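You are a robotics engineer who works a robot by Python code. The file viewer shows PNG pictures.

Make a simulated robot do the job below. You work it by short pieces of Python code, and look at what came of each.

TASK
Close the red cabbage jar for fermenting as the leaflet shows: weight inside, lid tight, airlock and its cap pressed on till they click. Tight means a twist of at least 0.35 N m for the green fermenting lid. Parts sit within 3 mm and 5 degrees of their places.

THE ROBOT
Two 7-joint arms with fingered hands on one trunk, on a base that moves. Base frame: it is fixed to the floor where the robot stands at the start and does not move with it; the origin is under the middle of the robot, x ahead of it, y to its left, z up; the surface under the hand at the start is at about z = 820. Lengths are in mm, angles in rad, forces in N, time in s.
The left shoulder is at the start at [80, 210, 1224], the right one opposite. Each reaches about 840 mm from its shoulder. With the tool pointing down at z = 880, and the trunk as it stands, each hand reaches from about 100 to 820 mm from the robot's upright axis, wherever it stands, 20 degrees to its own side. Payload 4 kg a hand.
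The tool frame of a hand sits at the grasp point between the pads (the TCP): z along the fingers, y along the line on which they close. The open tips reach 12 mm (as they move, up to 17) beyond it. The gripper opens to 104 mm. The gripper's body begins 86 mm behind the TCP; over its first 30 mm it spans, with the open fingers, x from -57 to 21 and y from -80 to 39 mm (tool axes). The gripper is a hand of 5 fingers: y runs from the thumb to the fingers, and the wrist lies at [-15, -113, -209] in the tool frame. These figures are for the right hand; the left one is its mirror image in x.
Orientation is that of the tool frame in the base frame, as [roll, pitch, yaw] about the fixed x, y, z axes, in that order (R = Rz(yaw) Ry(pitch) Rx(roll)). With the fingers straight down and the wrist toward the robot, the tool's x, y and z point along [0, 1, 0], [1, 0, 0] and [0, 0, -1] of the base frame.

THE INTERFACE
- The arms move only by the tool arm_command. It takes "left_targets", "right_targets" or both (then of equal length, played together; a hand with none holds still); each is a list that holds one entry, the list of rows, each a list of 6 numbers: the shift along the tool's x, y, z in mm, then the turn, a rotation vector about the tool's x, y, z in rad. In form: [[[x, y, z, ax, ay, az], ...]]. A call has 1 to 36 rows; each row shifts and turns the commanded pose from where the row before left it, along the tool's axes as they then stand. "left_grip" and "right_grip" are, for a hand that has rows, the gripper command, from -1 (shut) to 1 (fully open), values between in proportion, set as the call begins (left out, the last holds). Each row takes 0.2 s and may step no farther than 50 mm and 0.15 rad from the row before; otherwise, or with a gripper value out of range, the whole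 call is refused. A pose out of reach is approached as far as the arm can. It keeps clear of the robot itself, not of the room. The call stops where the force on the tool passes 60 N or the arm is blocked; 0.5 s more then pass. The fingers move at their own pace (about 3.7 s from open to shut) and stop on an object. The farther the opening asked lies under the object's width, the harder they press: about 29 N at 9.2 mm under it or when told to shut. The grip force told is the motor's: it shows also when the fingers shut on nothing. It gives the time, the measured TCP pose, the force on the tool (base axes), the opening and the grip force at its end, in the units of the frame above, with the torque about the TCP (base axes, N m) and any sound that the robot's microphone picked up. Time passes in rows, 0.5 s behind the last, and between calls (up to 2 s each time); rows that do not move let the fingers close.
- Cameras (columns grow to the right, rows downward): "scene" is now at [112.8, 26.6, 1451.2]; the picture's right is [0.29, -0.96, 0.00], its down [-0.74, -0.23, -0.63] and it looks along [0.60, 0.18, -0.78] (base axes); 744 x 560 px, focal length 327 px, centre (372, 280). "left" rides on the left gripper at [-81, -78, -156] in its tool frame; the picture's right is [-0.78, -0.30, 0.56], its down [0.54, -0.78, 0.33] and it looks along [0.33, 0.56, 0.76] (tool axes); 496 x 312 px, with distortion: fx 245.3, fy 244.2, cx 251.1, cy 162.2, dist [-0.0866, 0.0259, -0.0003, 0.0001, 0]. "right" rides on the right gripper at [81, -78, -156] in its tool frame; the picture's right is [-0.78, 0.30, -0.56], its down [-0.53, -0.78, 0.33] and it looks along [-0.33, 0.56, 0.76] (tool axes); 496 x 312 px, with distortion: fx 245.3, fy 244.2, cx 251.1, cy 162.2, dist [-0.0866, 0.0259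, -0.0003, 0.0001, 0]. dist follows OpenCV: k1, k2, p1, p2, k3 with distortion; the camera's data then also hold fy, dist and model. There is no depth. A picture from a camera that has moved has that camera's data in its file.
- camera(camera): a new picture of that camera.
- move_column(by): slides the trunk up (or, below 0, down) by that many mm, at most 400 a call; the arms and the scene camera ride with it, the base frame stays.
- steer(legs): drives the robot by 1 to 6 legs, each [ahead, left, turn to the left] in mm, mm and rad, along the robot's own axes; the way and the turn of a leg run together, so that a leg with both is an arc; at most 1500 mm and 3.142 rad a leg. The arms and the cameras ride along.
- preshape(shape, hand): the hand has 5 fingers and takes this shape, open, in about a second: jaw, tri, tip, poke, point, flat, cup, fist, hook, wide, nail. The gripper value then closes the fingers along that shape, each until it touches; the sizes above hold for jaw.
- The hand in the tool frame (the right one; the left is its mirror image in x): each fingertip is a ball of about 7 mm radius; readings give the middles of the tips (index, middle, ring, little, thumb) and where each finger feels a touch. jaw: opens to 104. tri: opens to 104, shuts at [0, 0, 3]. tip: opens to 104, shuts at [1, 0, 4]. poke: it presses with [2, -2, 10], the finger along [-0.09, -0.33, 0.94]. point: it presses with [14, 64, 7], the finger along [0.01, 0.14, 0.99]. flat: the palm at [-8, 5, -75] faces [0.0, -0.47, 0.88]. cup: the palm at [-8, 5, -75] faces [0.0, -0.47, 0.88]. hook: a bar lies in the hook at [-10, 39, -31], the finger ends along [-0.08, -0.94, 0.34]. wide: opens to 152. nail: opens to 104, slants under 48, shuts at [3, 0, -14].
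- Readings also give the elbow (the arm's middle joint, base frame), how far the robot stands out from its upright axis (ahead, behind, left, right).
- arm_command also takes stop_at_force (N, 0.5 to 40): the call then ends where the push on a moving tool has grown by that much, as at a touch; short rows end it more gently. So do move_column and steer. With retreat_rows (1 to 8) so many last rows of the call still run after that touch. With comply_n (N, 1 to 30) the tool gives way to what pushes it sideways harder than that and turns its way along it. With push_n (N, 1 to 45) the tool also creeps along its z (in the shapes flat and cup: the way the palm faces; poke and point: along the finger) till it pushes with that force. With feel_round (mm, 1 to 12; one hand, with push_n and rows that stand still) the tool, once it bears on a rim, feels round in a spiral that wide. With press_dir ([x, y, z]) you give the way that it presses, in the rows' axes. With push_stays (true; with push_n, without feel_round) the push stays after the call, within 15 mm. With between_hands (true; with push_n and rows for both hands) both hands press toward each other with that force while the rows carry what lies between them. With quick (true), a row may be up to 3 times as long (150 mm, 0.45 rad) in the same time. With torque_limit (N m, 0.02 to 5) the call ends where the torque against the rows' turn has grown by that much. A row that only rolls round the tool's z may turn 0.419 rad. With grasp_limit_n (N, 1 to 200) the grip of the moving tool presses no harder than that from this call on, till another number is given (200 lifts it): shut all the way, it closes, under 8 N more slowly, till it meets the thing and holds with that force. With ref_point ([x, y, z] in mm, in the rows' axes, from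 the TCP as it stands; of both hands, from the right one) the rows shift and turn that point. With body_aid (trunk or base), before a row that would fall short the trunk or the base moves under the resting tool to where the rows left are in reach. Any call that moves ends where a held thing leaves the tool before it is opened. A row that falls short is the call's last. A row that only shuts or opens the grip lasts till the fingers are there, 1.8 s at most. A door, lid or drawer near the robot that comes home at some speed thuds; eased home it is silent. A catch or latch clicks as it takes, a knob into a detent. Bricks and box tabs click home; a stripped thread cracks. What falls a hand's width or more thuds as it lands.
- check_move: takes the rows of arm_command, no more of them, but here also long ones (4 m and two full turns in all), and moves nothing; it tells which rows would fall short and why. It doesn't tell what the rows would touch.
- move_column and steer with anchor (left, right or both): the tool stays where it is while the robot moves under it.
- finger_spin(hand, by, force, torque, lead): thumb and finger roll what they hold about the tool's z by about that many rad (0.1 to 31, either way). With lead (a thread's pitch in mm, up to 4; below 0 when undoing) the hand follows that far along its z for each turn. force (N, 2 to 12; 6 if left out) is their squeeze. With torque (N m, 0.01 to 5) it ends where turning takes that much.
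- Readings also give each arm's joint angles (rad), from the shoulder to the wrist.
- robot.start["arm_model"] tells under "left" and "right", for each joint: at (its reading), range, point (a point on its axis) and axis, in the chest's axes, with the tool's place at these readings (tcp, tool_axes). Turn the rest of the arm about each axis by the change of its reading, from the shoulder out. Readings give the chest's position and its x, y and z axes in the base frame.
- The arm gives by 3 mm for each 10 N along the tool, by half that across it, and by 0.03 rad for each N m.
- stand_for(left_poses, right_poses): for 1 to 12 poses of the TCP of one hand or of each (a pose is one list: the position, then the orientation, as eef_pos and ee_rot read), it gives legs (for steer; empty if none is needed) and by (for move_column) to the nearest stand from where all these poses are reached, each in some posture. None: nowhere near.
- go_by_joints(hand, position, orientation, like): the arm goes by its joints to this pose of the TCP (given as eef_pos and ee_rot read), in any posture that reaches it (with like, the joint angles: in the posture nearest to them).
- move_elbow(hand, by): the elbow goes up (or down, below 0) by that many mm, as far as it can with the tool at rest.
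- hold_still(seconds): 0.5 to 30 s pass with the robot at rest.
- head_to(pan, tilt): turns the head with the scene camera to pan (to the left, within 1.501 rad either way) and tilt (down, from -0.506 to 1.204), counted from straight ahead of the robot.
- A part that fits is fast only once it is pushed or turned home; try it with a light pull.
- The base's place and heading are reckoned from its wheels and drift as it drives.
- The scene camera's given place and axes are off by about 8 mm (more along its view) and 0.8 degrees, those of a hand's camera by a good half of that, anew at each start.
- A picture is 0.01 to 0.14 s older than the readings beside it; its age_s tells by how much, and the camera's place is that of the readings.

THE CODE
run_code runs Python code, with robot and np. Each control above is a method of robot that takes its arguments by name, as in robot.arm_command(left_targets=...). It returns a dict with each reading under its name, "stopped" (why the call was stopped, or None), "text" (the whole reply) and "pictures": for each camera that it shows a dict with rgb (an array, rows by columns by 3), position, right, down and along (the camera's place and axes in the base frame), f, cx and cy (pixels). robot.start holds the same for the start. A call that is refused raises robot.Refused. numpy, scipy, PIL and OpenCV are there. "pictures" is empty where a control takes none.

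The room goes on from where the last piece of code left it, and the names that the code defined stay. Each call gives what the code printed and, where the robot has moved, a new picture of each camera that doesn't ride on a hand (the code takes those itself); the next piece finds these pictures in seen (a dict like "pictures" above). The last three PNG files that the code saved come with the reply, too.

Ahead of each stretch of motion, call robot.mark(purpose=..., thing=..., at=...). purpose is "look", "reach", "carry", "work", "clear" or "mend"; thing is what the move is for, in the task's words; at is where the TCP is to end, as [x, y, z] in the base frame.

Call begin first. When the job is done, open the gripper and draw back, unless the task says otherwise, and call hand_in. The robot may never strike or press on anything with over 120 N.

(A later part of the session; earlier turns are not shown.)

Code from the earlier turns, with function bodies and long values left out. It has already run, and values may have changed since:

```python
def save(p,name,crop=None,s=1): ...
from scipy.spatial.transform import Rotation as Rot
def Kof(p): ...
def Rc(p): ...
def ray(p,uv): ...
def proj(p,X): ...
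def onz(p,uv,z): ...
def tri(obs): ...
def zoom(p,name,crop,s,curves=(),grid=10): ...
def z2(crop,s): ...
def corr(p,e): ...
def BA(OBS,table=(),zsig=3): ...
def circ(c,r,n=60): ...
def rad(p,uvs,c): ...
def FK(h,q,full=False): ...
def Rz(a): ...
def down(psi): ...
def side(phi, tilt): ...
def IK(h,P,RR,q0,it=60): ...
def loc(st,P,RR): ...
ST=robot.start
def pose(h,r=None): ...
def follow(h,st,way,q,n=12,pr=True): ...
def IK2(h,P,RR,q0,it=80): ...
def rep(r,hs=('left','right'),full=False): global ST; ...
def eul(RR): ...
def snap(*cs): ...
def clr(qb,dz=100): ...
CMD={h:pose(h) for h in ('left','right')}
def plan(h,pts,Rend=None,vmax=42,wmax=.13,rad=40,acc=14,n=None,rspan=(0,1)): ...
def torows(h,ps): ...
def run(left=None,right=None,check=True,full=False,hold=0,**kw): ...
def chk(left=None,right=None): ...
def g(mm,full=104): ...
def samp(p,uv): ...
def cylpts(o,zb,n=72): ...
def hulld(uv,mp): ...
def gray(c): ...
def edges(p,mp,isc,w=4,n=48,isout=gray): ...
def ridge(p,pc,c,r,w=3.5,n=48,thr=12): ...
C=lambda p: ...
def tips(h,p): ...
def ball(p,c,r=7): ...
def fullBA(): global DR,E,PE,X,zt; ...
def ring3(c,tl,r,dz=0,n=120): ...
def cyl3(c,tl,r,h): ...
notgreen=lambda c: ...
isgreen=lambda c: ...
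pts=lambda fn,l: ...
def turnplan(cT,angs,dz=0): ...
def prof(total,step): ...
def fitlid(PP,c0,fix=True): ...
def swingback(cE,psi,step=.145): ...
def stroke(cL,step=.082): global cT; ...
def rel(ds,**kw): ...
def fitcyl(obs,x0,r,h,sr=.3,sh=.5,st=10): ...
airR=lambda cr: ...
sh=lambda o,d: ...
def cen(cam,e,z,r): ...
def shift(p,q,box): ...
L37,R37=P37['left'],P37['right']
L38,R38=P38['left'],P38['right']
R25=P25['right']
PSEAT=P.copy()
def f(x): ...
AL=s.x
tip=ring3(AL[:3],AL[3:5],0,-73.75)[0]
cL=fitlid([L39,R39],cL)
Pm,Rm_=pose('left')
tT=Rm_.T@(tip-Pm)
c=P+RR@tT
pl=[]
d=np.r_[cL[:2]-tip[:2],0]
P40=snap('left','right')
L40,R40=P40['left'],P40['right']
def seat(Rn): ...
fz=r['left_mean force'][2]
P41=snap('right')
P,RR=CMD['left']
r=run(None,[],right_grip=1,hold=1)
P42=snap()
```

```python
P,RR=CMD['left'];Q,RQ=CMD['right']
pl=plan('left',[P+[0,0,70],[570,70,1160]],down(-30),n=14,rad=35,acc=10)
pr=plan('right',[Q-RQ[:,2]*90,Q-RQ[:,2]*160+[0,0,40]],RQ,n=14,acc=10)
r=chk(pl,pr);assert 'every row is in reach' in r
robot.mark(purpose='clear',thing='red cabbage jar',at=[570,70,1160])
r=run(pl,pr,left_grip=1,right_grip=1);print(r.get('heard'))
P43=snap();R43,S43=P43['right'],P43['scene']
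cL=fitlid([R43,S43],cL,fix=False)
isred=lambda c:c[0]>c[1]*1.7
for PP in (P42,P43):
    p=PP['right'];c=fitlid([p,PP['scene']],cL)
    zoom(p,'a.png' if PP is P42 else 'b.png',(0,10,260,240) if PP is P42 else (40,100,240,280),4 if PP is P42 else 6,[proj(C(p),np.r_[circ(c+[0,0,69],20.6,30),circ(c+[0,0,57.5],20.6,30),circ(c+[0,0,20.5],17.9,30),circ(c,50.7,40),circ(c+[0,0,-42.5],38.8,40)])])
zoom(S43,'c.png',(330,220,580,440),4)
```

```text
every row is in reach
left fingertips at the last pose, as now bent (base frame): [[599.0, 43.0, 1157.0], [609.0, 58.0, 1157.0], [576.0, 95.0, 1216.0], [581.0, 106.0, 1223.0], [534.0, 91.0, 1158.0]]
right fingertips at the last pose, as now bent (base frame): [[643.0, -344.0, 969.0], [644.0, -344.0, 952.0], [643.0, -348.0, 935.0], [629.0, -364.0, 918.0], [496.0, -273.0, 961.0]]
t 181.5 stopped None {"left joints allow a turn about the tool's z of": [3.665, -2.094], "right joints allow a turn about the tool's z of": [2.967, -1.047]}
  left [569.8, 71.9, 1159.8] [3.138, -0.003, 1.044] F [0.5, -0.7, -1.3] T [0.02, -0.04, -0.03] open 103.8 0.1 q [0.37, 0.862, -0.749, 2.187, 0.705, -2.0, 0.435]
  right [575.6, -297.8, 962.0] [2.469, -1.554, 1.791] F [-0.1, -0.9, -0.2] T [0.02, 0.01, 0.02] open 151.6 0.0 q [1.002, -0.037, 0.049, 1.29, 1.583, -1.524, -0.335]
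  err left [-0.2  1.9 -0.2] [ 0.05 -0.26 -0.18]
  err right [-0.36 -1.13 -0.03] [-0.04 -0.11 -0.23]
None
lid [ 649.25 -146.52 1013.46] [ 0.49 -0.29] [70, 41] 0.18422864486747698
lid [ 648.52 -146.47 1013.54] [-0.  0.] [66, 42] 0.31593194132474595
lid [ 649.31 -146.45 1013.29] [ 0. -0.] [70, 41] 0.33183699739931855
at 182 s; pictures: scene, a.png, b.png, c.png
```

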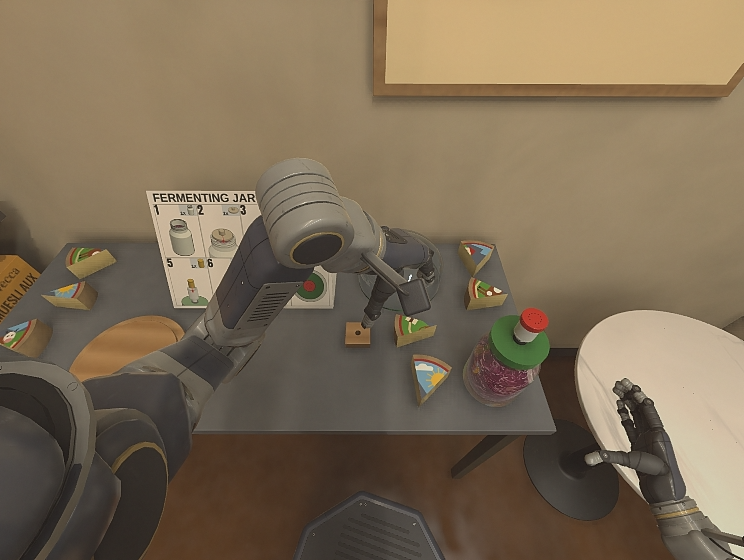

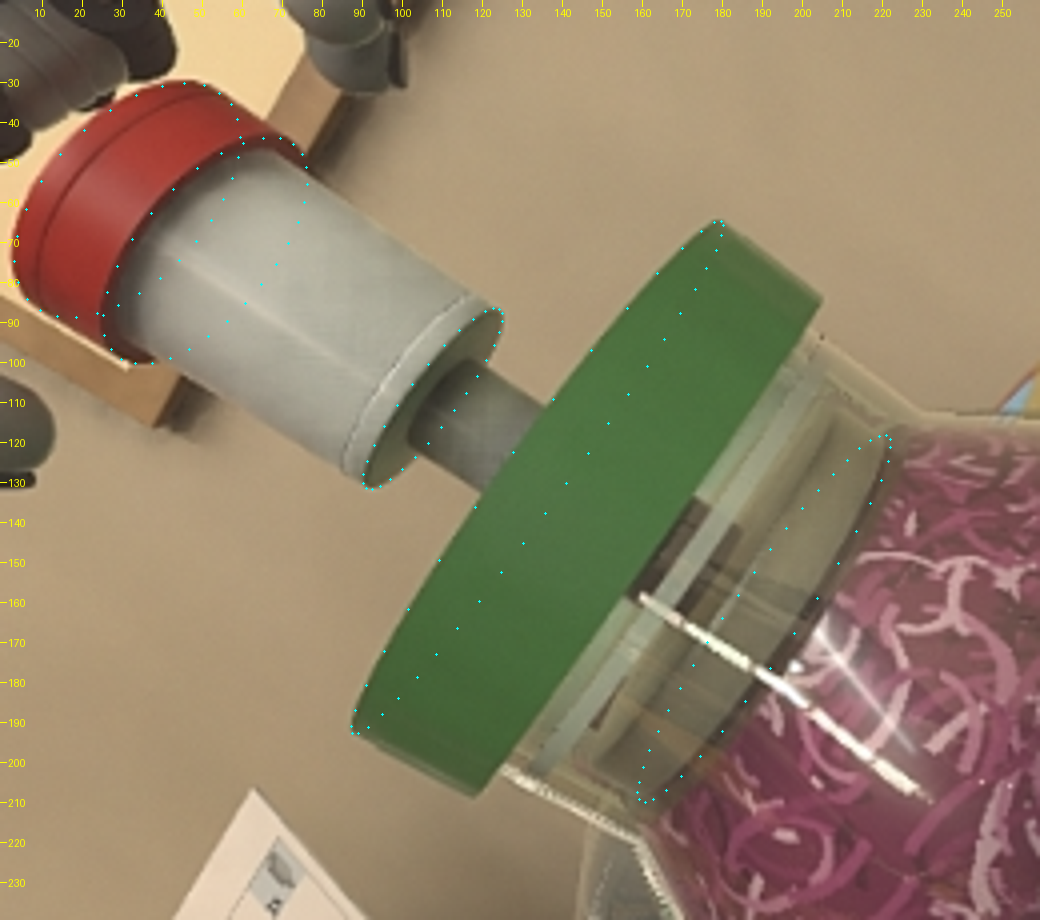

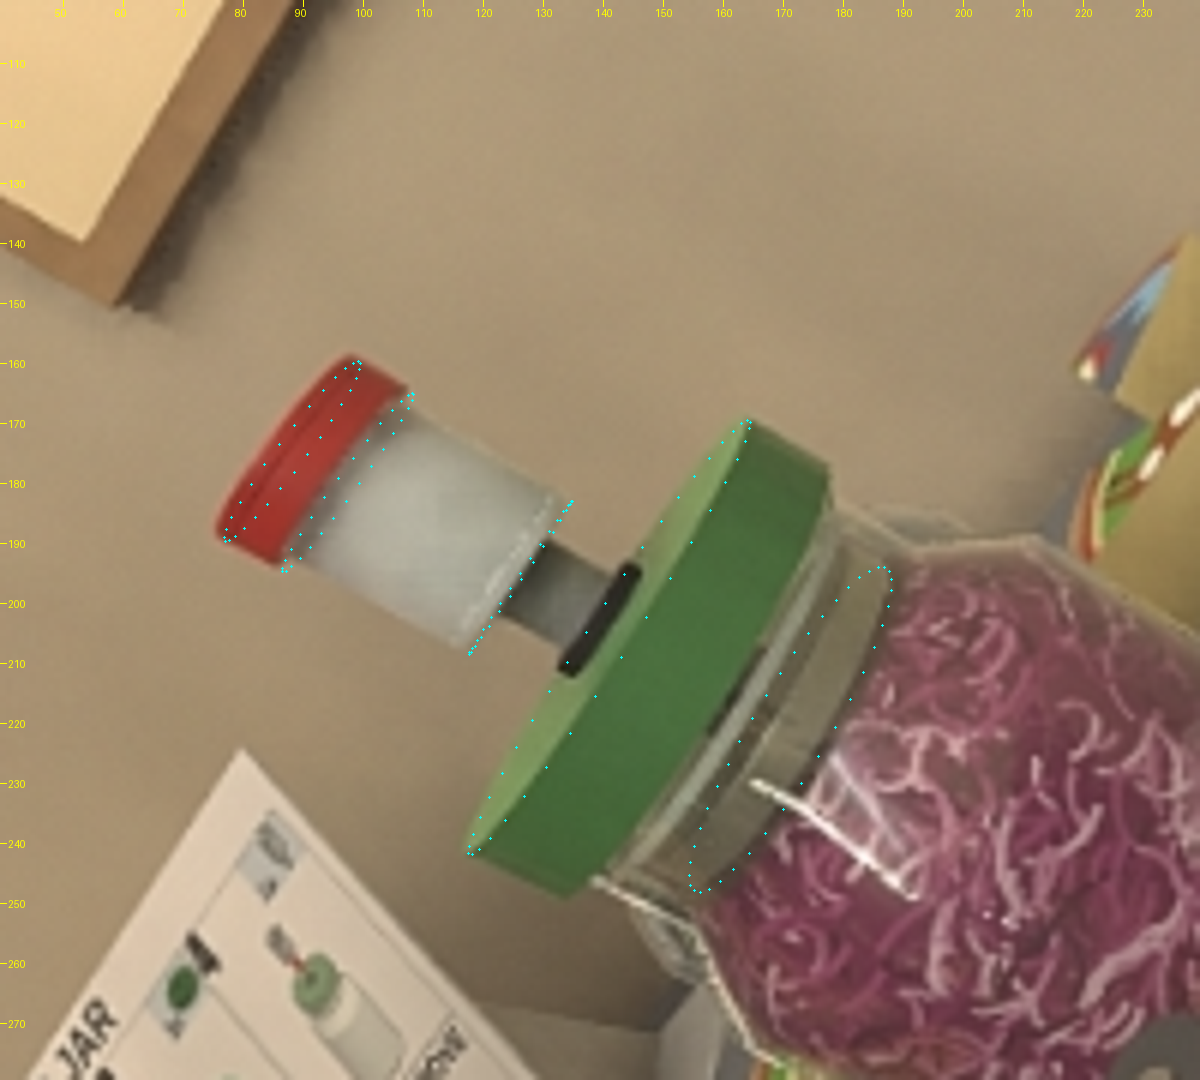

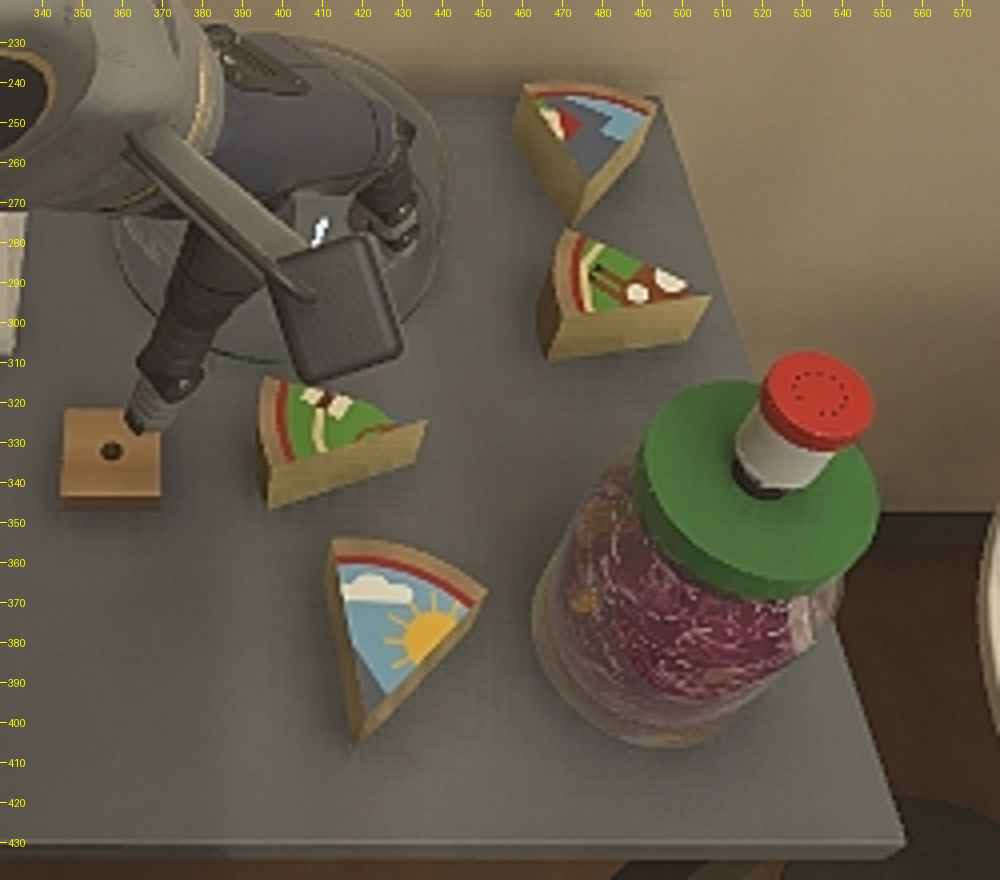

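Request:
hand_in()

```text
Handed in.
```

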